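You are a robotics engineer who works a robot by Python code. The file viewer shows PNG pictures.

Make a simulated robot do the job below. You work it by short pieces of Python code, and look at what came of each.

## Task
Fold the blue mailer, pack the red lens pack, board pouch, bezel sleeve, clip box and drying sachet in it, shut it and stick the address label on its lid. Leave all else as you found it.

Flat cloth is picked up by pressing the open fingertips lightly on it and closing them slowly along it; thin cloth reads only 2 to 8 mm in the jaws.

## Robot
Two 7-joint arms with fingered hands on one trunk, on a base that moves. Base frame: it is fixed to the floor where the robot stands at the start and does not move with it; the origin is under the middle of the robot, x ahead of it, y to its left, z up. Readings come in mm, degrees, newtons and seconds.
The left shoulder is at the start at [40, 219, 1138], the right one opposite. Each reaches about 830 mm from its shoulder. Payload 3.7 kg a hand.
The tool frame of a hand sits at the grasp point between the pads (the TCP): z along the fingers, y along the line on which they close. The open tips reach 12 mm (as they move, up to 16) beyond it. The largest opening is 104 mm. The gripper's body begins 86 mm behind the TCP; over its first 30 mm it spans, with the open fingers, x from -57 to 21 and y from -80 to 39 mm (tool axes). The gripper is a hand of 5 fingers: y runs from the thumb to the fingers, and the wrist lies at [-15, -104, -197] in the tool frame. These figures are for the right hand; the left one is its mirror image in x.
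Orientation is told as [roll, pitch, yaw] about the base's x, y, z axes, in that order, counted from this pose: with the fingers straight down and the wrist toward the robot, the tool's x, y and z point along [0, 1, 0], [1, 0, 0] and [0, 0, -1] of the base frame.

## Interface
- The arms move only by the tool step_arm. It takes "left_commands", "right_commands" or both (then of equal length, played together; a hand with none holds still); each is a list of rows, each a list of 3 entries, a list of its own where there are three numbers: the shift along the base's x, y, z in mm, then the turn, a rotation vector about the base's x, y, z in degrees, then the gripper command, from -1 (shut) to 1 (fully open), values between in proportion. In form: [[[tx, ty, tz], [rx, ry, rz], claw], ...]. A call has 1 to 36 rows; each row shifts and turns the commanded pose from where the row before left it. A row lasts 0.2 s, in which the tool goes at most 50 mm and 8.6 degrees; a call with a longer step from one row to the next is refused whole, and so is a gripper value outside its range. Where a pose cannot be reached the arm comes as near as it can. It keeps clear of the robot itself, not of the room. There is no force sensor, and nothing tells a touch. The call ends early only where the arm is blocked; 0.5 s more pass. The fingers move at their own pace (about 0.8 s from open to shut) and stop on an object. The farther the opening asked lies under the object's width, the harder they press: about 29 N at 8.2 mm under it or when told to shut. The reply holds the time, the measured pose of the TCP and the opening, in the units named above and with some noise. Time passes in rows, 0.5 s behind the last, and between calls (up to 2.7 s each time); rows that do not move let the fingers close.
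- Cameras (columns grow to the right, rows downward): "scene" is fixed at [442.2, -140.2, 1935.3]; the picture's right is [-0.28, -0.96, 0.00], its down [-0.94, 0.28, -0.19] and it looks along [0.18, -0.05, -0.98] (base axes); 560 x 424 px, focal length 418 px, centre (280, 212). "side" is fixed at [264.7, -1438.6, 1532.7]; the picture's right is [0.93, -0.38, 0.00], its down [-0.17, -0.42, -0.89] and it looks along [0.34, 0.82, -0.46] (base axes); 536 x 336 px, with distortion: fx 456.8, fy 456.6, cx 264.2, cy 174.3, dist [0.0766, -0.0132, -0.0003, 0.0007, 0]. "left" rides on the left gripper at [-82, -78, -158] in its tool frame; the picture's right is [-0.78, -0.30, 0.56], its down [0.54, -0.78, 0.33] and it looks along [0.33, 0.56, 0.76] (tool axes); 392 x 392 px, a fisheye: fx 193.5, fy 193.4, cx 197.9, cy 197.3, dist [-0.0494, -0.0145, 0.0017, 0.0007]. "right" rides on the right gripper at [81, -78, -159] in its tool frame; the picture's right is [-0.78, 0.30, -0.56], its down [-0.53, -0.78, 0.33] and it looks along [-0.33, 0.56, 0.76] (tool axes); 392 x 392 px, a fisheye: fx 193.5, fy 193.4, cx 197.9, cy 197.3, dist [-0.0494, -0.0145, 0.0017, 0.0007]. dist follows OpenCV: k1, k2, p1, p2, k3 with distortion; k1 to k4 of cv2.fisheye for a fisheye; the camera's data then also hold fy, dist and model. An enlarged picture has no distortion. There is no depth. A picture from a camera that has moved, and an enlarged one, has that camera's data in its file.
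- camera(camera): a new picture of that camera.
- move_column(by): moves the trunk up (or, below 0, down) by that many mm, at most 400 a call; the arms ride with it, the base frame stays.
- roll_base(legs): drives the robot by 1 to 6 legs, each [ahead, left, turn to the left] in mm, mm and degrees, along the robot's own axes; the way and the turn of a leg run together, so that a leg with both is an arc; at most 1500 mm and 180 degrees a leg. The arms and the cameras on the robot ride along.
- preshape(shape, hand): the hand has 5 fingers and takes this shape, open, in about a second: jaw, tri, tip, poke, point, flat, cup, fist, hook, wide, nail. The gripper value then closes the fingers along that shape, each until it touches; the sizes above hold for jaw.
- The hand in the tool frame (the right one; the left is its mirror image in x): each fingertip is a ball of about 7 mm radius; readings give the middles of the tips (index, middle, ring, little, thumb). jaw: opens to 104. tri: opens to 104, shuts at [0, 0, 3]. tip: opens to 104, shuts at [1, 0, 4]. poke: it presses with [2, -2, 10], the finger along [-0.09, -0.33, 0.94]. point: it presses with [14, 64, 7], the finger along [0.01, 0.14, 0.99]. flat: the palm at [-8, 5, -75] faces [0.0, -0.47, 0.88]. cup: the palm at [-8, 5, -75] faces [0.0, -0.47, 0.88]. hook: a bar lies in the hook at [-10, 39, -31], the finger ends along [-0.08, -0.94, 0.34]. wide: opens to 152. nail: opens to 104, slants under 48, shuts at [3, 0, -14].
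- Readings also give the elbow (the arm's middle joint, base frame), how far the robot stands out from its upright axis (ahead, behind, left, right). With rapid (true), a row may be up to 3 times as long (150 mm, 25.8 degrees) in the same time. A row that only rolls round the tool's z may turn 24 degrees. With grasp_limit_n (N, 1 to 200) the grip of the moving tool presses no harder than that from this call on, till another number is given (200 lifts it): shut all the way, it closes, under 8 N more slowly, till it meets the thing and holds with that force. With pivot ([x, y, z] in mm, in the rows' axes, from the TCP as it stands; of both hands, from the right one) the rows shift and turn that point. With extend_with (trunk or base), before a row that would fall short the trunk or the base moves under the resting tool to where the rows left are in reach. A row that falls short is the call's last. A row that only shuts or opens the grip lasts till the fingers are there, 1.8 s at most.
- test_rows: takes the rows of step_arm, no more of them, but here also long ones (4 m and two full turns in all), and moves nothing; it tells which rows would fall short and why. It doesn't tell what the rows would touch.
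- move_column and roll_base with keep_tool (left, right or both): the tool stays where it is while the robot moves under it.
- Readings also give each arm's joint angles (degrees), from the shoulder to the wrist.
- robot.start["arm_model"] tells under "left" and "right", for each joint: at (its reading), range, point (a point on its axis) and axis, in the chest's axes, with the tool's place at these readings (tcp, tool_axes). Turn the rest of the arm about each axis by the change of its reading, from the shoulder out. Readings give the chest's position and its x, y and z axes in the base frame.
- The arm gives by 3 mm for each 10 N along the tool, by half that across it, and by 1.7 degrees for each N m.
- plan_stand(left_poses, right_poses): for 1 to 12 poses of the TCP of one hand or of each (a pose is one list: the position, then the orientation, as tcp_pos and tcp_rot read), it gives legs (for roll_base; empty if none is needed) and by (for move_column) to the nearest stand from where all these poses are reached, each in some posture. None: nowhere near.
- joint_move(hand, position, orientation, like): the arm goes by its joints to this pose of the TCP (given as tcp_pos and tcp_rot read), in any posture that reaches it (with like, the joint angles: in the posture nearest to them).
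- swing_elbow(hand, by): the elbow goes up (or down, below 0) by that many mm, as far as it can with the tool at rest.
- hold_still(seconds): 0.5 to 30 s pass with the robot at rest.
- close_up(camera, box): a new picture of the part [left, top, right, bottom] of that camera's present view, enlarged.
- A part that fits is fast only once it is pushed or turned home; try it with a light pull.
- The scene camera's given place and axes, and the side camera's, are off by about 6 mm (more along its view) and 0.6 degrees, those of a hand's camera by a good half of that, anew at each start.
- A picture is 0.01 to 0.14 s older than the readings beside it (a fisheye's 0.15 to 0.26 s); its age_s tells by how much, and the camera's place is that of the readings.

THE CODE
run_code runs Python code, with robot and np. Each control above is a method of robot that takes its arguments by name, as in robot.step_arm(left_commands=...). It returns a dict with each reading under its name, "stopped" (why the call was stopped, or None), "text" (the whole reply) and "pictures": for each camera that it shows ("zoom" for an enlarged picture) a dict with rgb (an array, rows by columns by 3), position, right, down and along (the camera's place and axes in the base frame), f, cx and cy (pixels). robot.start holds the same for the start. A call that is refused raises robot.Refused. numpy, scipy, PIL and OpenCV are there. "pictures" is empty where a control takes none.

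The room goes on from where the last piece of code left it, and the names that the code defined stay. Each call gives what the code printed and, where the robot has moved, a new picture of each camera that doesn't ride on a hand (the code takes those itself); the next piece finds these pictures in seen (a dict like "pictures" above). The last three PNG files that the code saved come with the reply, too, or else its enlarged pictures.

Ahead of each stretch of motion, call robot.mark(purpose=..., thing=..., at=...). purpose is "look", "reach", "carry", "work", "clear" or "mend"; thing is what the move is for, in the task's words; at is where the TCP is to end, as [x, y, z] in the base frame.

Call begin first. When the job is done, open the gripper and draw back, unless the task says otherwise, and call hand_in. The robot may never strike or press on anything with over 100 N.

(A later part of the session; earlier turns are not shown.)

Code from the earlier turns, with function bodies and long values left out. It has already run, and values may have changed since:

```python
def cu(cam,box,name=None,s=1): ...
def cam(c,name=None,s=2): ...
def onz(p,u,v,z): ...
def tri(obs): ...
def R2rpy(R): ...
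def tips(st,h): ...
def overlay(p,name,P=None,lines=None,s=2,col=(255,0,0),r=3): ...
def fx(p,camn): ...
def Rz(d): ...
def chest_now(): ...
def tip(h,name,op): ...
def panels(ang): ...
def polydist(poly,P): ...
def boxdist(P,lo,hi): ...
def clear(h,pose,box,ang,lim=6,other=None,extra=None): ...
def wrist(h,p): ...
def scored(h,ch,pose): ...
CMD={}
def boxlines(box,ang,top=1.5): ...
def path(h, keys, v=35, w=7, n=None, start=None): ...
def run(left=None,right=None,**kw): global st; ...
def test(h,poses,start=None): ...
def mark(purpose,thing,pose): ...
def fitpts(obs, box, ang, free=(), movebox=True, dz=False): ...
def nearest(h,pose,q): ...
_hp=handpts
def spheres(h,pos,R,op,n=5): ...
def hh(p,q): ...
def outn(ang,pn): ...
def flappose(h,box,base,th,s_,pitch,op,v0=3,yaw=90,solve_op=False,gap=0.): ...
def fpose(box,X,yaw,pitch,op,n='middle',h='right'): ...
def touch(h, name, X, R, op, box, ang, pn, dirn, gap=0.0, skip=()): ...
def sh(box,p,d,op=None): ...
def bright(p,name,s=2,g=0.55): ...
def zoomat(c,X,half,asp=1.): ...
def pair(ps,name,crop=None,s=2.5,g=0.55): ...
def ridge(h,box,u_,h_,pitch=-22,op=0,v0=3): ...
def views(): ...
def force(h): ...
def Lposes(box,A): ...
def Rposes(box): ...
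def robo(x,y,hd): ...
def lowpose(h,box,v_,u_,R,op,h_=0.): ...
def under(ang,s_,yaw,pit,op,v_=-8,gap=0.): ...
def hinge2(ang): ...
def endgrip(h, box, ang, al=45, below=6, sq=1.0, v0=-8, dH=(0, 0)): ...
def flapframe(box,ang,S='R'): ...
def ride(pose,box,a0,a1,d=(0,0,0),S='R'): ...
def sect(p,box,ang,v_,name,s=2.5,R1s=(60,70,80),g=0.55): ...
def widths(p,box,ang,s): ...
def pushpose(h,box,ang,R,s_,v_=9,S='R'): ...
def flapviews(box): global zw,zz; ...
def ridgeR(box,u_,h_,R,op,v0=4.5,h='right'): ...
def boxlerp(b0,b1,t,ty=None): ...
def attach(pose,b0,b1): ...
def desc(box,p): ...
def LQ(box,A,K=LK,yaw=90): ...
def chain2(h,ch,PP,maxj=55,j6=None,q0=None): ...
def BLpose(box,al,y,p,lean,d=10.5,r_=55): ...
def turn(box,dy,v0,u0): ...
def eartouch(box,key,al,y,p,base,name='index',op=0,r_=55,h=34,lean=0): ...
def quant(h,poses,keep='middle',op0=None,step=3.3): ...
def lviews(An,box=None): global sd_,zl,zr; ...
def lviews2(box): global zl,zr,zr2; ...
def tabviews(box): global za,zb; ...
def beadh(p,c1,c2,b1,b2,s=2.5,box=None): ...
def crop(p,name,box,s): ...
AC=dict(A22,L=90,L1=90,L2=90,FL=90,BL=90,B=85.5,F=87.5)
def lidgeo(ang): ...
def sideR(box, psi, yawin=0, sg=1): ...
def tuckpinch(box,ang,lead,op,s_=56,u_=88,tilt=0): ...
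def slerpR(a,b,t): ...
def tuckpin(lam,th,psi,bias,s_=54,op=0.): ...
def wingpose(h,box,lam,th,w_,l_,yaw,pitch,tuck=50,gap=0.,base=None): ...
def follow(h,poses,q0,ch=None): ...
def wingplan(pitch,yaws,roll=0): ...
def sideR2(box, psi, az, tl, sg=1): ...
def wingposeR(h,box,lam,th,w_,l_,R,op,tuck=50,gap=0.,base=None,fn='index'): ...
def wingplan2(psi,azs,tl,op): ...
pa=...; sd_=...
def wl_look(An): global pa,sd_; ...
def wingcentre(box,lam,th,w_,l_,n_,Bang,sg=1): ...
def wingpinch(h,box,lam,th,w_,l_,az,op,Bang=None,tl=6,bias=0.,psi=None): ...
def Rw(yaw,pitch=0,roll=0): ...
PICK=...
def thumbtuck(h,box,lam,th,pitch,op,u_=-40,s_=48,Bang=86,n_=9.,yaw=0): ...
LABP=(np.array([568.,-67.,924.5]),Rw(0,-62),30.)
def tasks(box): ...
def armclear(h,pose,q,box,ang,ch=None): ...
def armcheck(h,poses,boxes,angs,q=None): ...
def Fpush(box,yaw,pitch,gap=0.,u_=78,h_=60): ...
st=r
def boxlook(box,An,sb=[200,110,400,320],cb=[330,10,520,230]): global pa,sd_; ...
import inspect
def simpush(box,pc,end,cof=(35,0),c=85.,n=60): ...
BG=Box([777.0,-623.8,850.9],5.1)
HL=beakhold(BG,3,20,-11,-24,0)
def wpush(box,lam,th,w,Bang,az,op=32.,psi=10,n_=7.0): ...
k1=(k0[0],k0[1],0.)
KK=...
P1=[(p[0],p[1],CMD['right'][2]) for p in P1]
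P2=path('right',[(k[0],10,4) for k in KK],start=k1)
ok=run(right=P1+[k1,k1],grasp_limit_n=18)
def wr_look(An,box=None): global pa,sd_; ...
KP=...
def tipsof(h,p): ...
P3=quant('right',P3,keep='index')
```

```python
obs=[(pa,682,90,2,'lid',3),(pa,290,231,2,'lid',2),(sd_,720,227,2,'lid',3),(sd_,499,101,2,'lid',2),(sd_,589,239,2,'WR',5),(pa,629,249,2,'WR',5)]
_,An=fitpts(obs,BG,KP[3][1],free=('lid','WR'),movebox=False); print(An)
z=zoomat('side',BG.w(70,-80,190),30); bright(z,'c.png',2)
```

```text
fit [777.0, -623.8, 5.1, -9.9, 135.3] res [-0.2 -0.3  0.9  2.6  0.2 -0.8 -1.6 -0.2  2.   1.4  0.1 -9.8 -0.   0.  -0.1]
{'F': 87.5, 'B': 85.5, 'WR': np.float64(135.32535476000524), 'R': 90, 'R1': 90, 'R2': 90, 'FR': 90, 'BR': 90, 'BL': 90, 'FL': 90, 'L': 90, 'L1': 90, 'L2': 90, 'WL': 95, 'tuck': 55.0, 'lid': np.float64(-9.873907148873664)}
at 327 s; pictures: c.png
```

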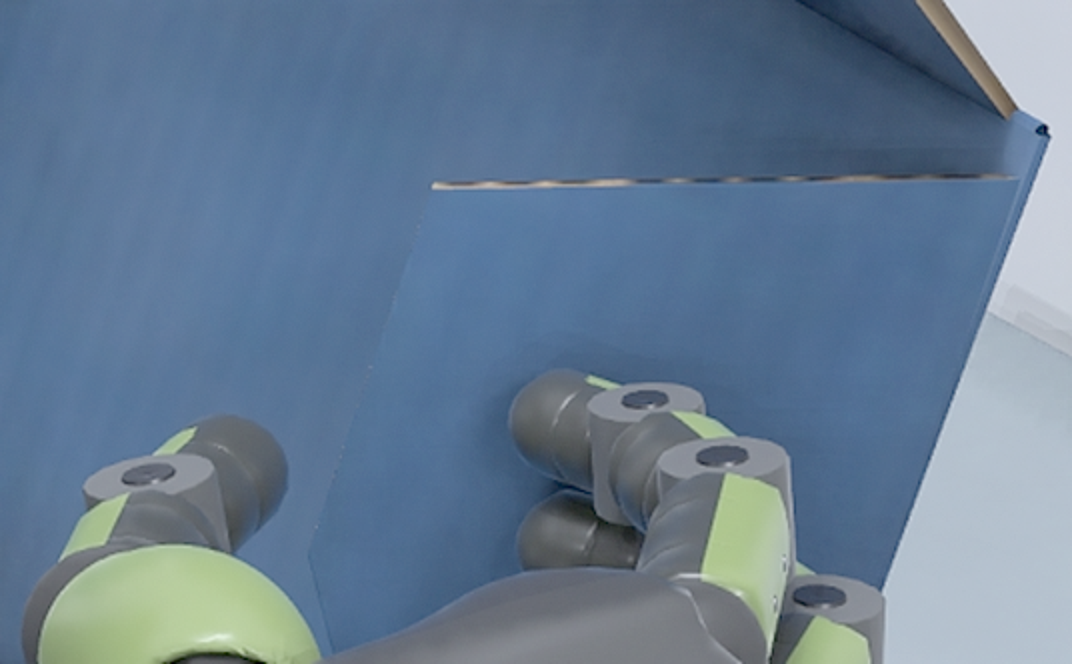

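```python
obs=[(pa,682,90,2,'lid',3),(pa,290,231,2,'lid',2),(z,1043,126,2,'lid',3),(sd_,499,101,2,'lid',2),(z,434,186,2,'WR',5),(z,1028,178,2,'WR',6)]
_,An=fitpts(obs,BG,KP[3][1],free=('lid','WR'),movebox=False)
H,Cc,dl,nl,dt,nt,lam,phi=lidgeo(An); print(lam)
for T in BG.l(tips(st,'right'))[:2]:
    d=T-H; a=-(d[1]+110.5); b=-(d@nl); r=np.hypot(a,b); print('w',r.round(1),'angle',np.degrees(np.arctan2(b,a))+np.degrees(np.arcsin(8.5/r)),'l',d@dl)
overlay(z,'c.png',lines=boxlines(BG,An,0),s=2)
z2=zoomat('scene',BG.w(70,-80,190),25); overlay(z2,'a.png',lines=boxlines(BG,An,0),s=2)
```

```text
fit [777.0, -623.8, 5.1, -10.0, 138.7] res [-0.4 -0.4  0.8  2.5  1.  -0.2 -1.4 -0.2  1.7  0.5  0.1  1.1 -0.   0.  -0. ]
-14.459186186105994
w 47.0 angle 130.43412896963804 l 97.06925607003666
w 41.2 angle 130.5459613915995 l 82.54182329915459
at 327 s; pictures: c.png, a.png
```

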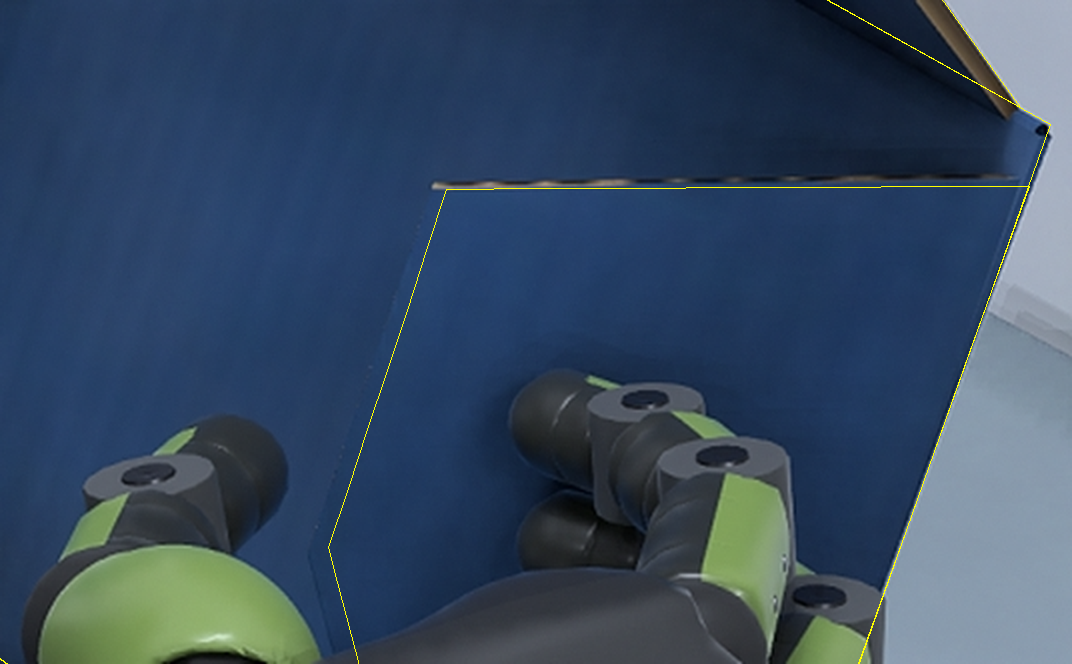

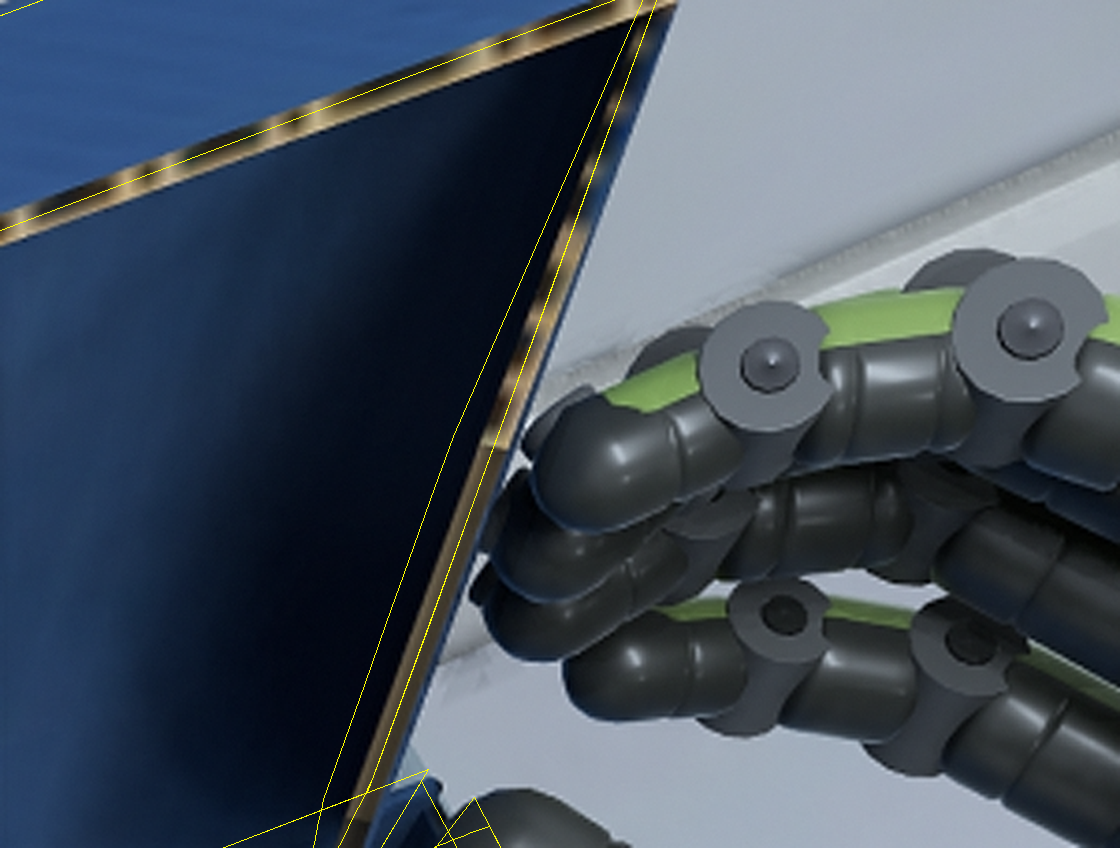

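```python
obs=[(pa,682,90,2,'lid',3),(pa,290,231,2,'lid',2),(z,1043,126,2,'lid',3),(sd_,499,101,2,'lid',2),(z,434,186,2,'WR',5),(z,1028,178,2,'WR',6),(z2,495,447,2,'WR',5)]
_,An=fitpts(obs,BG,KP[3][1],free=('lid','WR'),movebox=False)
```

```text
fit [777.0, -623.8, 5.1, -10.0, 135.2] res [-0.4 -0.5  0.8  2.4  1.1 -0.2 -1.4 -0.2  1.4  1.6  0.2  1.1 -0.2 -0.  -0.   0.  -0. ]
at 327 s; pictures: none, as the robot has not moved
```

```python
opn=CMD['right'][2]
Kb=[wpush(BG,-14,118,49,85.5,37,opn,6)[0],wpush(BG,-8,100,50,85.5,37,opn,6)[0],wpush(BG,-6,86,51,85.5,36,opn,6)[0]]
out=sh(BG,Kb[-1],(-8,-42,4))
Pb=[P3[10],P3[10]]+path('right',[(Kb[0],11),(Kb[1],12),(Kb[2],14),(out,22)],start=P3[10])
for p in Pb: print(BG.l(tipsof('right',p)).round(1)[[0,1,4]].tolist(),clear('right',p,BG,dict(AC,WR=94),lim=8))
test('right',Pb)
```

```text
[[77.9, -85.0, 180.5], [78.4, -87.2, 163.7], [41.9, -60.7, 170.1]] ['lid:middle 3', 'WR:ring -9']
[[77.9, -85.0, 180.5], [78.4, -87.2, 163.7], [41.9, -60.7, 170.1]] ['lid:middle 3', 'WR:ring -9']
[[68.5, -89.0, 180.4], [69.0, -91.3, 163.6], [32.7, -64.3, 170.0]] ['WR:middle -9']
[[60.0, -94.4, 180.1], [60.5, -96.7, 163.3], [24.3, -69.6, 169.7]] ['WR:index -9']
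[[51.5, -101.4, 179.0], [52.0, -103.7, 162.2], [15.9, -76.6, 168.6]] ['WR:middle -9']
[[45.7, -110.6, 177.6], [46.2, -112.9, 160.7], [10.0, -85.9, 167.1]] ['WR:index -5']
[[42.5, -123.3, 176.5], [43.0, -125.5, 159.7], [6.4, -99.1, 166.1]] ['WR:index 8']
[[38.8, -140.9, 177.6], [39.4, -143.1, 160.7], [2.7, -116.7, 167.1]] []
[[35.0, -163.0, 180.5], [35.5, -165.3, 163.7], [-1.1, -138.8, 170.0]] []
every row is in reach
right fingertips at the last pose, as now bent (base frame): [[825.0, -780.0, 1032.0], [826.0, -783.0, 1015.0], [826.0, -788.0, 1000.0], [822.0, -802.0, 986.0], [788.0, -759.0, 1021.0]]
at 327 s; pictures: scene, side
```

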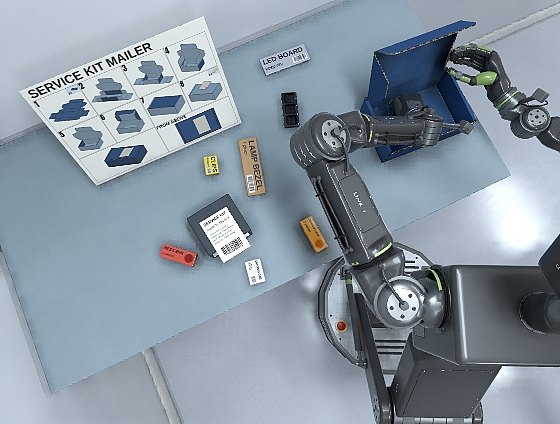

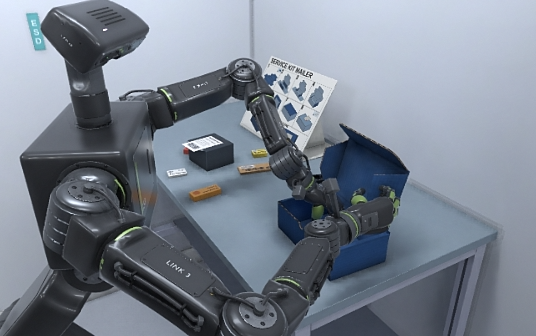

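```python
mark('work','right lid wing of the mailer',Pb[-1])
run(right=Pb)
AC.update(WR=93)
wr_look(AC)
z2=zoomat('scene',BG.w(50,-105,190),45); overlay(z2,'c.png',lines=boxlines(BG,AC,0),s=2)
```

```text
clock 328.9 rows 9
left tcp [781.5, -604.9, 863.9] off [ 3.3 -1.3 10. ] rot off 0.8 open 5.4 q [103, 30, -122, 109, 50, -58, 96]
right tcp [805.0, -773.7, 1023.9] off [-1.1  2.3  0.3] rot off 0.2 open 30.1 q [66, 48, -81, 101, 145, 13, 10]
right joints allow a turn about the tool's z of: [180.0, -10.0]
[-8. 12.  3.] [ 21. -10.  33.] [[  34.1 -160.2  181.2]
 [  35.9 -164.1  164.6]
 [  32.6 -168.   148.9]
 [  27.4 -181.2  135.9]
 [  -2.3 -136.   170.4]]
at 329 s; pictures: scene, side, a.png, b.png, c.png
```

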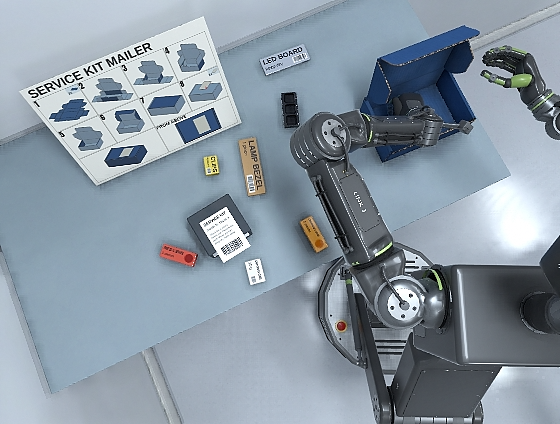

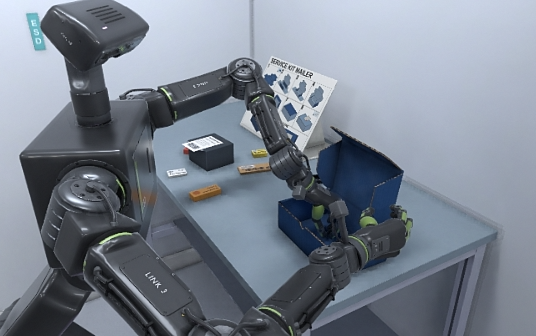

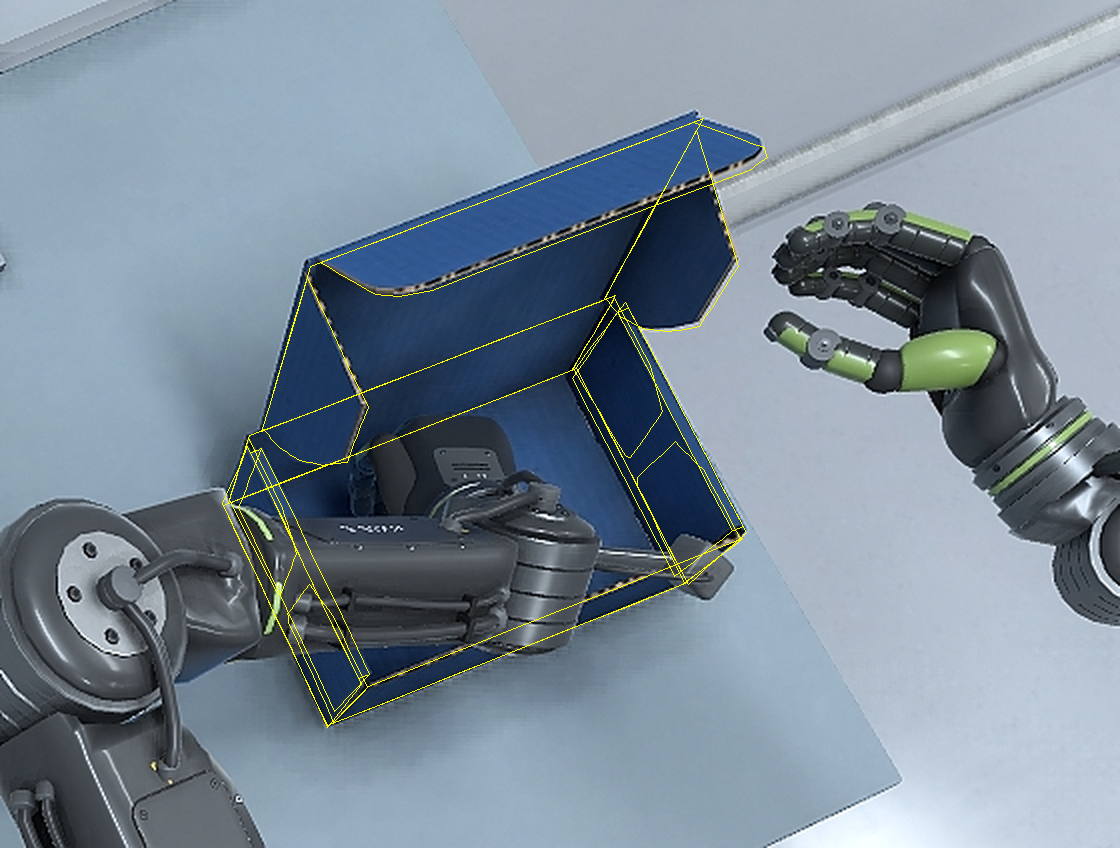

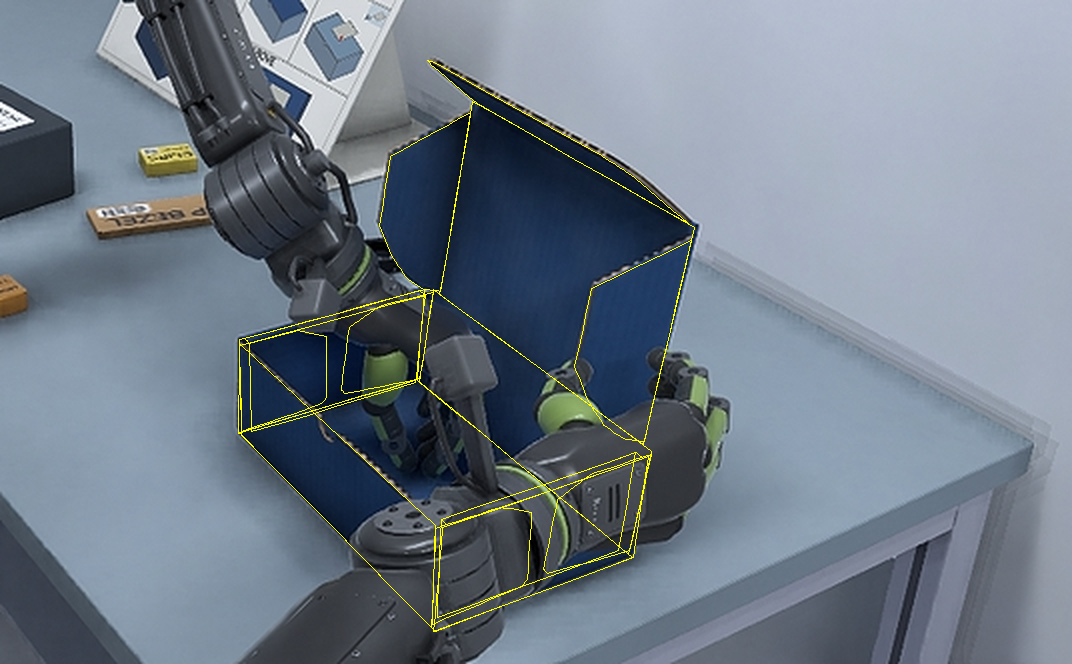

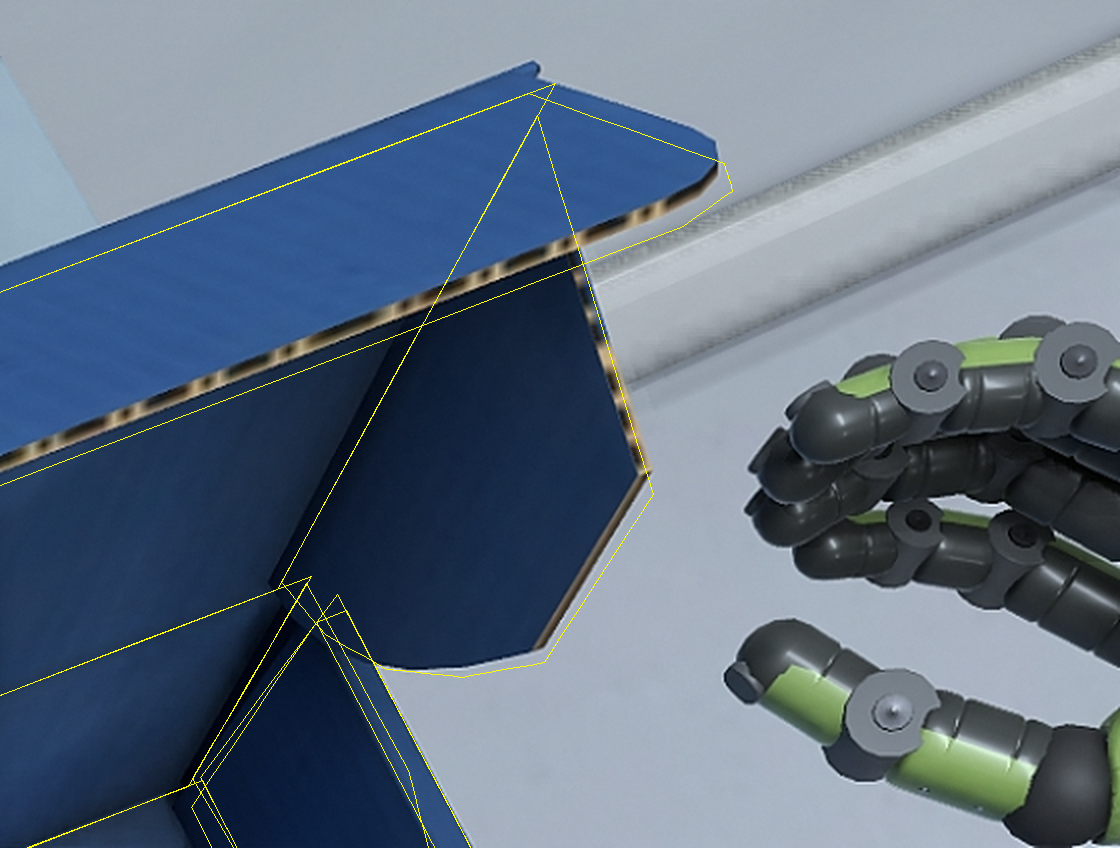

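```python
AC.update(lid=-2)
for k,v in PICK.items(): print(k,v[0].round(1),np.round(R2rpy(v[1])),v[2])
print(LABP[0],R2rpy(LABP[1]),LABP[2])
IT={'gel':(508.8,-97.9,59.5,39,-2,857),'red':(605.1,77.5,89,33,55.7,868.5),'clips':(812.2,-65.1,49.5,34.5,-8,864.5),'bezel':(780.1,-167.9,157,47.5,-6.4,857),'board':(1054.4,-345.2,134,51,-85,857)}
def itemlines(it,z0=848):
    x,y,L,W,a,zt=it; out=[]
    for z in (zt,z0):
        out.append(np.array([[x,y,z]+Rz(a)@np.array([s*L/2,t*W/2,0]) for s,t in ((1,1),(1,-1),(-1,-1),(-1,1),(1,1))]))
    return out
LL=[l for it in IT.values() for l in itemlines(it)]
pa=fx(cu('scene',[150,190,280,295]),'scene'); overlay(pa,'a.png',lines=LL,s=2)
pb=fx(cu('scene',[190,35,320,205]),'scene'); overlay(pb,'b.png',lines=LL,s=2)
pc=fx(cu('side',[150,110,300,210]),'side'); overlay(pc,'c.png',lines=LL,s=2)
```

```text
red [605.1  77.5 861. ] [  0.   0. -34.] 55.0
board [1054.4 -353.2  859. ] [0. 0. 5.] 72.0
bezel [ 772.1 -167.9  859. ] [  0.   0. -96.] 68.0
clips [812.2 -70.1 860. ] [ 0.  0. -8.] 70.0
gel [500.  -97.9 859. ] [  0.   0. -92.] 58.0
[568.  -67.  924.5] [  0. -62.   0.] 30.0
at 329 s; pictures: a.png, b.png, c.png
```

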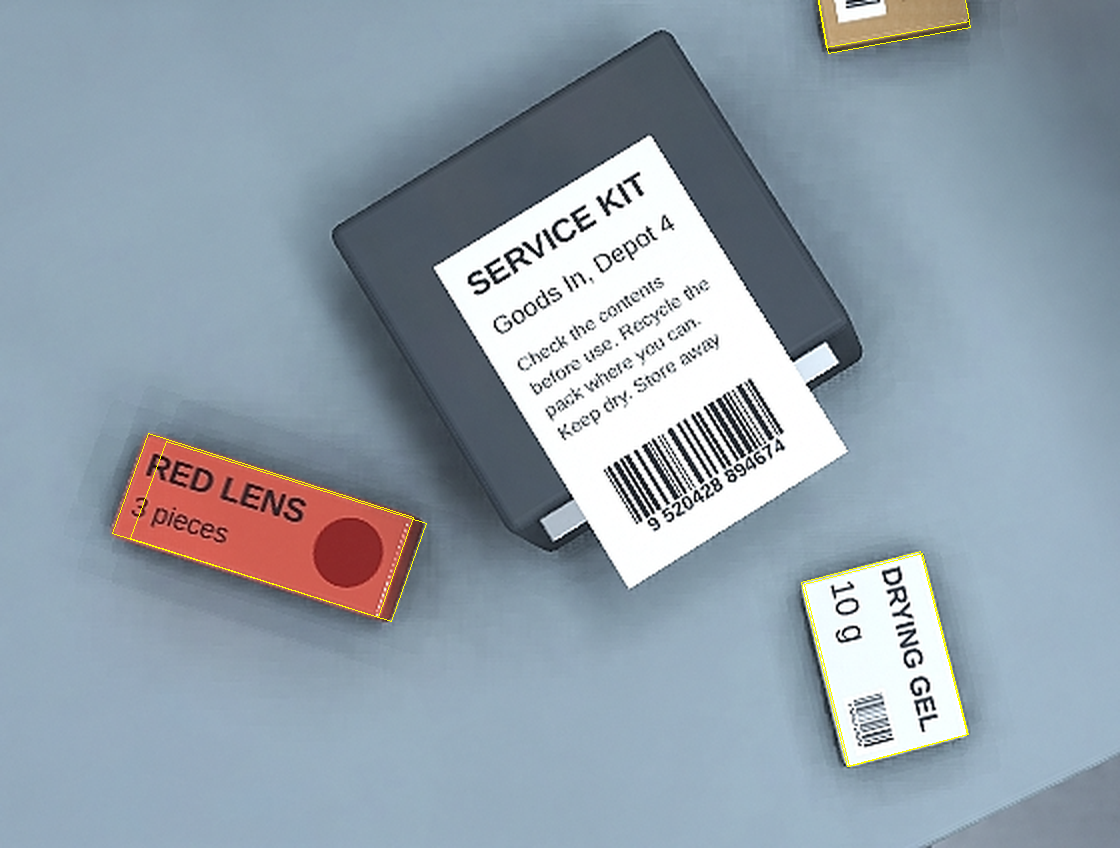

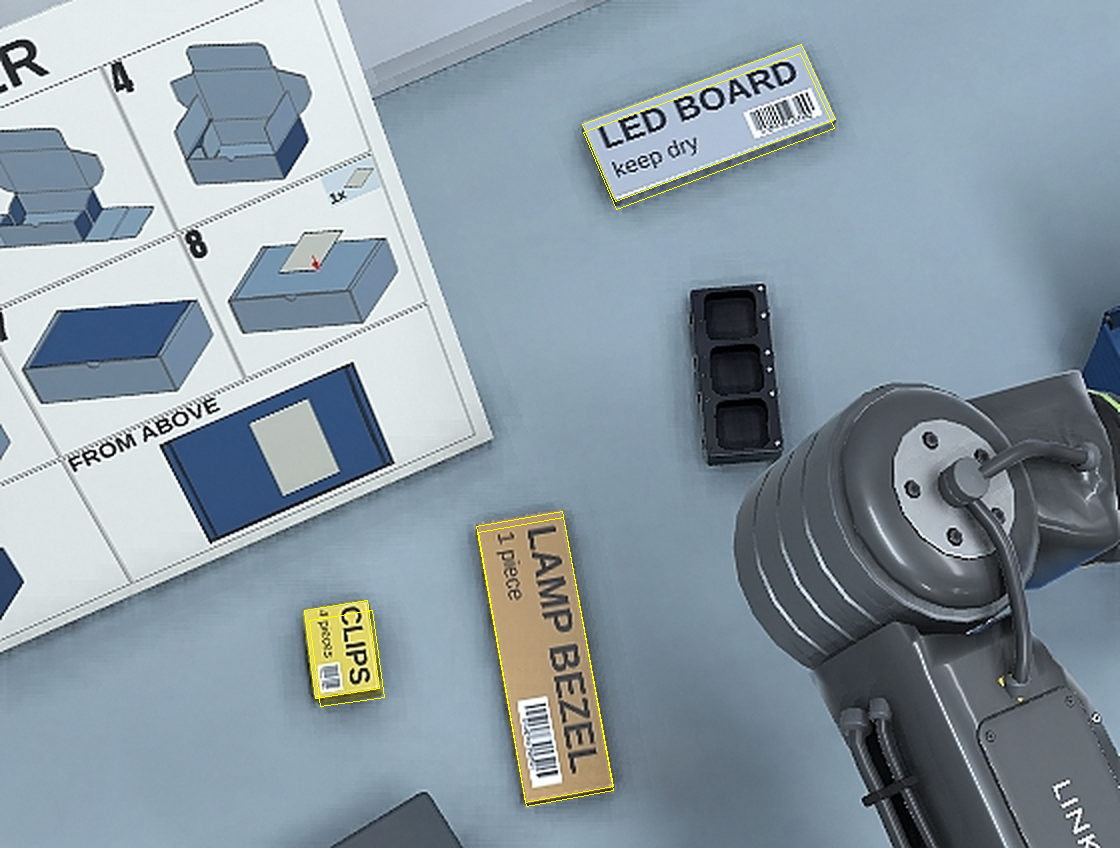

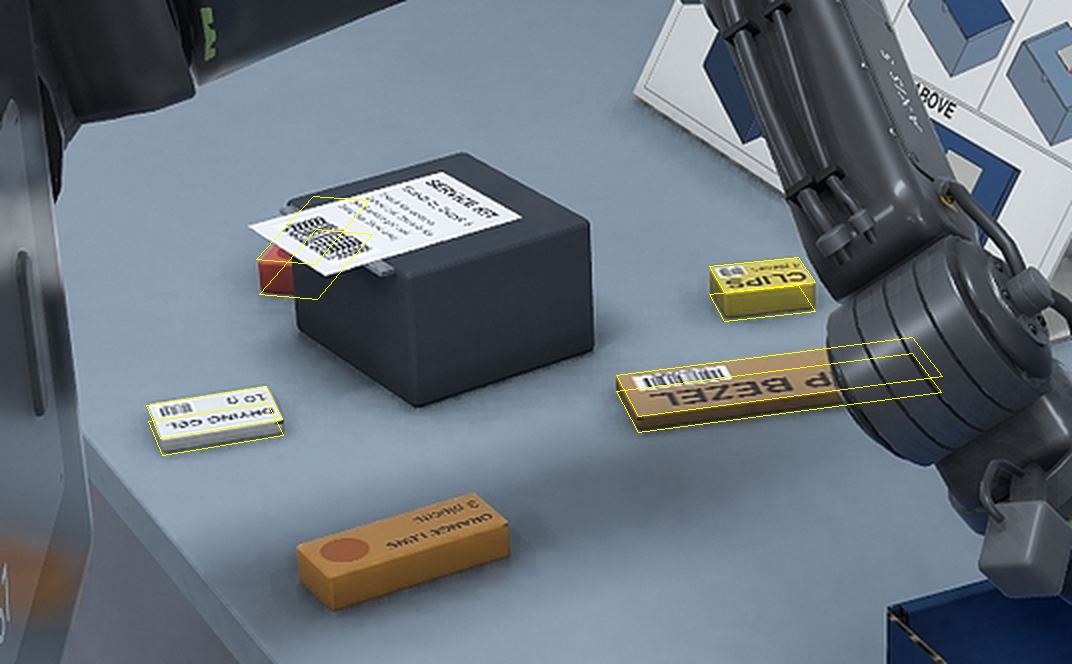

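```python
for k,c in _hp('left',50.).items(): print(k,[(np.round(a).tolist(),r) for a,r in c])
def gap(h,pose,box,ang,skip=('base',)):
    N,P,r=spheres(h,*pose); Pl=box.l(P); best=(1e9,)
    for k,poly in panels(ang).items():
        if k in skip: continue
        d=polydist(poly,Pl)-r; i=d.argmin()
        if d[i]<best[0]: best=(round(d[i],1),k,N[i])
    return best
for w,hh_ in ((33,13),(51,11),(47.5,20),(49.5,30),(39,29)):
    print('w',w)
    for pt in (-25,-15,0,10):
        print('  pitch',pt,[(v,gap('left',(BG.w(v,0,hh_),BG.R(0,pt),w+10.),BG,AC)[0]) for v in (-30,-20,-10,0,10,20,30,40)])
```

```text
index [([-12.0, 26.0, -79.0], 11), ([-12.0, 29.0, -37.0], 9.5), ([-9.0, 30.0, -13.0], 8), ([-6.0, 32.0, 4.0], 7.3)]
middle [([8.0, 32.0, -86.0], 11), ([11.0, 49.0, -39.0], 9.5), ([11.0, 43.0, -11.0], 8), ([11.0, 32.0, 4.0], 7.3)]
ring [([27.0, 28.0, -84.0], 11), ([30.0, 42.0, -42.0], 9.5), ([29.0, 40.0, -15.0], 8), ([27.0, 33.0, 0.0], 7.3)]
little [([45.0, 21.0, -80.0], 11), ([46.0, 27.0, -48.0], 9.5), ([45.0, 30.0, -30.0], 8), ([42.0, 33.0, -15.0], 7.3)]
thumb [([-3.0, -30.0, -90.0], 19), ([-2.0, -32.0, -51.0], 14), ([-0.0, -33.0, -19.0], 10.5), ([-0.0, -32.0, 3.0], 8)]
palm1 [([-8.0, 22.0, -86.0], 15), ([-0.0, -42.0, -118.0], 22)]
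palm2 [([42.0, 18.0, -86.0], 15), ([32.0, -42.0, -118.0], 22)]
palm3 [([16.0, 24.0, -90.0], 15), ([16.0, -42.0, -118.0], 22)]
wrist [([15.0, -72.0, -155.0], 38), ([15.0, -104.0, -197.0], 48)]
cam [([-15.0, -85.0, -165.0], 8), ([-70.0, -82.0, -165.0], 9), ([-88.0, -82.0, -168.0], 21)]
w 33
  pitch -25 [(-30, np.float64(-15.1)), (-20, np.float64(-17.8)), (-10, np.float64(-13.0)), (0, np.float64(-4.4)), (10, np.float64(2.4)), (20, np.float64(5.1)), (30, np.float64(8.9)), (40, np.float64(-1.0))]
  pitch -15 [(-30, np.float64(-16.5)), (-20, np.float64(-6.6)), (-10, np.float64(2.1)), (0, np.float64(11.6)), (10, np.float64(20.6)), (20, np.float64(14.3)), (30, np.float64(4.3)), (40, np.float64(-5.6))]
  pitch 0 [(-30, np.float64(2.8)), (-20, np.float64(12.7)), (-10, np.float64(22.7)), (0, np.float64(23.5)), (10, np.float64(13.6)), (20, np.float64(3.6)), (30, np.float64(-6.3)), (40, np.float64(-9.8))]
  pitch 10 [(-30, np.float64(9.1)), (-20, np.float64(19.1)), (-10, np.float64(26.8)), (0, np.float64(16.8)), (10, np.float64(6.8)), (20, np.float64(-3.1)), (30, np.float64(-11.2)), (40, np.float64(-11.8))]
w 51
  pitch -25 [(-30, np.float64(-14.1)), (-20, np.float64(-18.1)), (-10, np.float64(-14.3)), (0, np.float64(-4.9)), (10, np.float64(0.4)), (20, np.float64(3.3)), (30, np.float64(2.8)), (40, np.float64(-7.1))]
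  pitch -15 [(-30, np.float64(-18.1)), (-20, np.float64(-8.4)), (-10, np.float64(0.7)), (0, np.float64(10.4)), (10, np.float64(17.5)), (20, np.float64(7.5)), (30, np.float64(-2.4)), (40, np.float64(-9.6))]
  pitch 0 [(-30, np.float64(-0.6)), (-20, np.float64(9.4)), (-10, np.float64(19.3)), (0, np.float64(18.9)), (10, np.float64(8.9)), (20, np.float64(-1.0)), (30, np.float64(-11.0)), (40, np.float64(-11.1))]
  pitch 10 [(-30, np.float64(-0.2)), (-20, np.float64(9.8)), (-10, np.float64(19.8)), (0, np.float64(11.9)), (10, np.float64(1.9)), (20, np.float64(-8.0)), (30, np.float64(-10.8)), (40, np.float64(-12.0))]
w 47.5
  pitch -25 [(-30, np.float64(-14.0)), (-20, np.float64(-18.2)), (-10, np.float64(-10.2)), (0, np.float64(-1.0)), (10, np.float64(7.6)), (20, np.float64(11.6)), (30, np.float64(4.8)), (40, np.float64(-5.2))]
  pitch -15 [(-30, np.float64(-15.5)), (-20, np.float64(-5.5)), (-10, np.float64(3.5)), (0, np.float64(13.1)), (10, np.float64(19.5)), (20, np.float64(9.6)), (30, np.float64(-0.4)), (40, np.float64(-9.5))]
  pitch 0 [(-30, np.float64(1.1)), (-20, np.float64(11.0)), (-10, np.float64(21.0)), (0, np.float64(20.5)), (10, np.float64(10.6)), (20, np.float64(0.6)), (30, np.float64(-9.3)), (40, np.float64(-10.8))]
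  pitch 10 [(-30, np.float64(2.0)), (-20, np.float64(12.0)), (-10, np.float64(22.0)), (0, np.float64(13.6)), (10, np.float64(3.6)), (20, np.float64(-6.3)), (30, np.float64(-11.1)), (40, np.float64(-12.4))]
w 49.5
  pitch -25 [(-30, np.float64(-14.0)), (-20, np.float64(-14.7)), (-10, np.float64(-5.6)), (0, np.float64(3.2)), (10, np.float64(12.1)), (20, np.float64(15.0)), (30, np.float64(5.0)), (40, np.float64(-4.9))]
  pitch -15 [(-30, np.float64(-12.8)), (-20, np.float64(-3.3)), (-10, np.float64(6.4)), (0, np.float64(15.8)), (10, np.float64(19.7)), (20, np.float64(9.7)), (30, np.float64(-0.2)), (40, np.float64(-9.3))]
  pitch 0 [(-30, np.float64(0.7)), (-20, np.float64(10.7)), (-10, np.float64(20.7)), (0, np.float64(20.9)), (10, np.float64(11.0)), (20, np.float64(1.0)), (30, np.float64(-9.0)), (40, np.float64(-9.9))]
  pitch 10 [(-30, np.float64(1.4)), (-20, np.float64(11.4)), (-10, np.float64(21.4)), (0, np.float64(13.9)), (10, np.float64(4.0)), (20, np.float64(-6.0)), (30, np.float64(-10.4)), (40, np.float64(-11.6))]
w 39
  pitch -25 [(-30, np.float64(-14.6)), (-20, np.float64(-13.6)), (-10, np.float64(-5.4)), (0, np.float64(3.6)), (10, np.float64(12.0)), (20, np.float64(18.3)), (30, np.float64(8.4)), (40, np.float64(-1.6))]
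  pitch -15 [(-30, np.float64(-11.6)), (-20, np.float64(-1.8)), (-10, np.float64(7.3)), (0, np.float64(16.8)), (10, np.float64(23.4)), (20, np.float64(13.5)), (30, np.float64(3.5)), (40, np.float64(-6.4))]
  pitch 0 [(-30, np.float64(3.5)), (-20, np.float64(13.3)), (-10, np.float64(23.2)), (0, np.float64(23.4)), (10, np.float64(13.5)), (20, np.float64(3.5)), (30, np.float64(-6.5)), (40, np.float64(-10.0))]
  pitch 10 [(-30, np.float64(6.7)), (-20, np.float64(16.7)), (-10, np.float64(26.6)), (0, np.float64(16.6)), (10, np.float64(6.6)), (20, np.float64(-3.3)), (30, np.float64(-11.1)), (40, np.float64(-11.3))]
at 329 s; pictures: none, as the robot has not moved
```

```python
OBS={'disp':(641.5,-47.3,107,119,15.5,925),'label':(612,-55.6,115,77,15.5,926),'tray':(903,-314,105,45,-12,868),'orange':(555.5,-269.5,90,34,8,868.5)}
def obsdist(P,r,it,z0=848):
    x,y,L,W,a,zt=it; Q=(P-np.array([x,y,0]))@Rz(a); return boxdist(Q,(-L/2,-W/2,z0),(L/2,W/2,zt))-r
ps_=fx(cam('scene'),'scene'); pd_=fx(cam('side'),'side')
c0=onz(ps_,[242,123],848) if False else None
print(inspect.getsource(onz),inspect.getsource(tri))
pb=fx(cu('scene',[0,0,280,212]),'scene'); overlay(pb,'a.png',lines=[l for it in OBS.values() for l in itemlines(it)],s=2)
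pc=fx(cu('side',[140,30,380,220]),'side'); overlay(pc,'b.png',lines=[l for it in OBS.values() for l in itemlines(it)],s=2)
```

```text
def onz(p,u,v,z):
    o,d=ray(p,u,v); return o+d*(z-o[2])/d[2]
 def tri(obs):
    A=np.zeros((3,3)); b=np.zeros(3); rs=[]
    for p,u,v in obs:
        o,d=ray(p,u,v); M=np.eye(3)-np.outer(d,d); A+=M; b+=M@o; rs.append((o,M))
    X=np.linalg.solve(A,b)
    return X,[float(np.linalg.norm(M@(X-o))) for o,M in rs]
at 329 s; pictures: a.png, b.png
```

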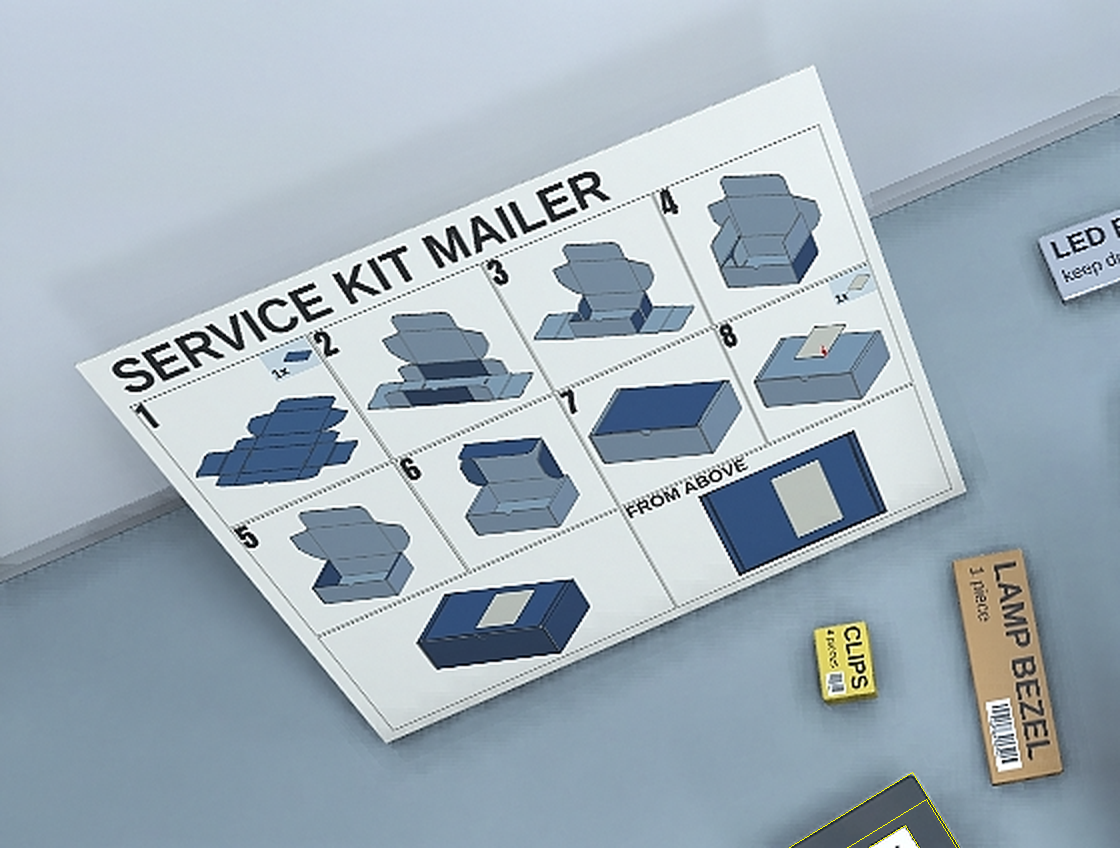

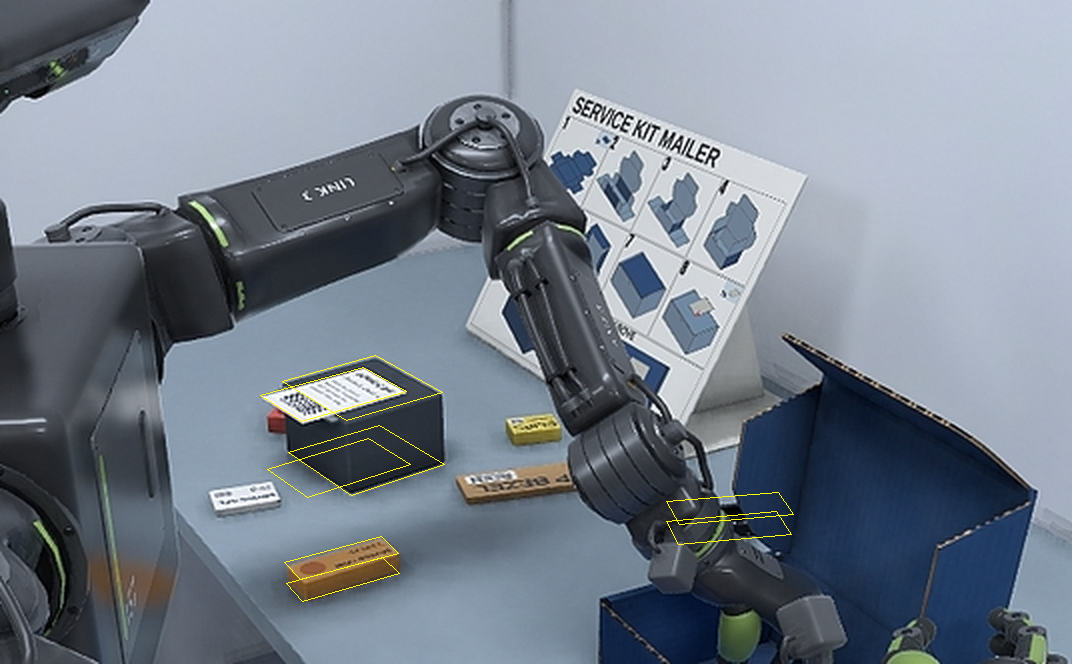

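```python
cTR=tri([(pb,815/2,66/2),(pc,808/2,177/2)]); cTL=tri([(pb,76/2,365/2),(pc,577/2,90/2)]); cBL=tri([(pb,387/2,742/2),(pc,467/2,327/2)]); cBR=onz(pb,966/2,492/2,850)
print(cTR,cTL,cBL,cBR)
CARD=np.array([cBR,cBL[0],cTL[0],cTR[0]])
def cardfit(C):
    m=C.mean(0); n=np.linalg.svd(C-m)[2][2]; return C-np.outer((C-m)@n,n)
CARD=cardfit(CARD)
def itemcloud(it_local):
    L,W,T=it_local; return np.array([[a*L/2,b*W/2,c*T/2] for a in np.linspace(-1,1,9) for b in (-1,0,1) for c in (-1,1)])
ONTABLE=dict(IT)
def check(h,pose,box,ang,q=None,held=None,lim=15,skip=(),inbox=()):
    N,P,r=spheres(h,*pose,n=3); N=list(N)
    if held is not None:
        Q=pose[0]+held@pose[1].T; P=np.r_[P,Q]; r=np.r_[r,np.zeros(len(Q))]; N+=['ITEM']*len(Q)
    qq=None; mm=None
    if q is not None:
        Q,EL,m=scored(h,chest_now(),pose)
        if len(Q):
            i=(np.abs(Q-q)**2).sum(1).argmin(); qq=Q[i]; mm=round(m[i]); e=EL[i]; w=wrist(h,pose)
            P=np.r_[P,[e+(w-e)*t for t in np.linspace(0,1,8)]]; r=np.r_[r,[65]+[52]*7]; N+=['arm']*8
    out=[]; Pl=box.l(P)
    def rep(k,d):
        i=d.argmin()
        if d[i]<lim and k not in skip: out.append(f'{k}:{N[i]} {d[i]:.0f}')
    for k,poly in panels(ang).items():
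        if k in ('FL','FR','BL','BR','L','R'): continue
        rep(k,polydist(poly,Pl)-r)
    for k,it in list(OBS.items())+list(ONTABLE.items()): rep(k,obsdist(P,r,it,z0=922 if k=='label' else 848))
    for k,(it,z0) in dict(inbox).items(): rep(k,obsdist(P,r,it,z0))
    rep('card',polydist(CARD,P)-r); rep('table',P[:,2]-848-r)
    return qq,mm,out
def walk(h,poses,box,ang,q=None,**kw):
    q=np.array(st[h+'_joint angles']) if q is None else q
    for p in poses:
        qq,m,o=check(h,p,box,ang,q=q,**kw)
        if qq is not None: q=qq
        print(p[0].round().astype(int).tolist(),round(p[2]),None if qq is None else qq.round().astype(int).tolist(),m,' | '.join(o))
    return q
def grasp(name,yaw,dx,z,op,pitch=0):
    x,y,L,W,a,zt=IT[name]; R=Rw(yaw,pitch); return (np.array([x,y,z])-Rw(yaw)[:,0]*dx,R,op)
gR=grasp('red',-34.3,6,861.5,52.,pitch=5)
print(gR[0],tipsof('left',gR).round(1),tipsof('left',(gR[0],gR[1],33.)).round(1))
up=lambda p,d,op=None:(p[0]+[0,0,d],p[1],p[2] if op is None else op)
e1=(BG.w(-4,20,45),BG.R(-22,0),12.); e2=(BG.w(-40,28,112),BG.R(-20,0),24.); e3=(BG.w(-85,130,150),BG.R(-22,0),40.)
e4=(np.array([625,-80,1005.]),Rw(-30,3),52.); e5=(gR[0]+[2,-22,100],gR[1],52.); e6=up(gR,35)
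PL=quant('left',path('left',[(e1,30),(e2,40),(e3,47),(e4,48),(e5,44),(e6,34)]),keep=None)
q=walk('left',PL+[gR],BG,AC)
test('left',PL+[gR])
```

```text
(array([1057.8, -156.3, 1114.1]), [0.6402817844129929, 0.640281784413082]) (array([1001.2,  263.8, 1113.3]), [0.45476985298424755, 0.4547698529847173]) (array([851.4, 242.5, 853.1]), [0.6678952681774459, 0.6678952681777097]) [ 909.8 -175.6  850. ]
[601.7  72.5 861.5] [[625.   49.4 855.2]
 [634.6  63.4 854.7]
 [644.8  76.5 858.3]
 [654.4  88.1 874. ]
 [574.1  91.4 861.9]] [[617.3  54.7 855.8]
 [626.8  68.7 855.5]
 [637.   81.5 859.2]
 [647.1  92.8 873.5]
 [581.7  86.2 860.9]]
[775, -604, 879] 9 [103, 30, -119, 110, 52, -62, 95] 28 base:middleN 14
[768, -604, 907] 14 [107, 31, -118, 112, 56, -65, 95] 29 
[751, -602, 940] 19 [112, 31, -117, 116, 61, -68, 96] 28 
[732, -598, 966] 25 [116, 31, -115, 120, 65, -71, 98] 24 
[711, -574, 984] 31 [122, 35, -117, 126, 68, -71, 98] 18 
[691, -533, 997] 37 [123, 45, -114, 135, 68, -74, 95] 9 
[678, -493, 1001] 41 [123, 55, -112, 141, 69, -77, 89] 3 
[670, -455, 1002] 41 None None 
[663, -415, 1003] 44 None None 
[657, -373, 1003] 44 None None 
[652, -331, 1004] 44 None None 
[648, -287, 1004] 49 [118, 112, -95, 144, 84, -79, 28] 0 
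[643, -244, 1005] 49 [120, 119, -94, 139, 89, -81, 14] 5 
[639, -202, 1005] 49 [122, 124, -93, 133, 92, -85, 2] 11 
[635, -160, 1005] 49 [123, 127, -91, 126, 95, -88, -8] 18 
[630, -119, 1005] 49 [125, 128, -90, 119, 96, -92, -18] 19 
[625, -80, 1005] 49 [126, 128, -89, 112, 96, -96, -26] 19 
[618, -39, 1000] 49 [126, 128, -87, 103, 96, -99, -35] 16 
[611, 3, 989] 49 [126, 127, -87, 94, 95, -101, -45] 14 
[606, 37, 973] 49 [127, 126, -88, 85, 92, -102, -53] 13 
[603, 55, 955] 49 [124, 126, -90, 81, 94, -99, -58] 16 
[602, 67, 929] 49 [123, 126, -93, 77, 95, -95, -63] 20 
[602, 73, 896] 49 [124, 127, -98, 75, 95, -90, -66] 20 
[602, 73, 862] 52 [126, 128, -104, 74, 95, -86, -69] 19 red:thumb 8 | table:middleN -3
left hand would fall short: row 8, 9, 10, 11, 12, 13 (row 8: joint 4 at its end (1 is at the shoulder); short by 9.0 mm and 0.0 degrees; another posture of the arm reaches the last pose; with extend_with the robot looks for a place from which the rows are in reach)
left fingertips at the last pose, as now bent (base frame): [[606.0, 63.0, 858.0], [615.0, 77.0, 857.0], [626.0, 89.0, 861.0], [638.0, 100.0, 873.0], [597.0, 78.0, 860.0]]
at 329 s; pictures: scene, side
```

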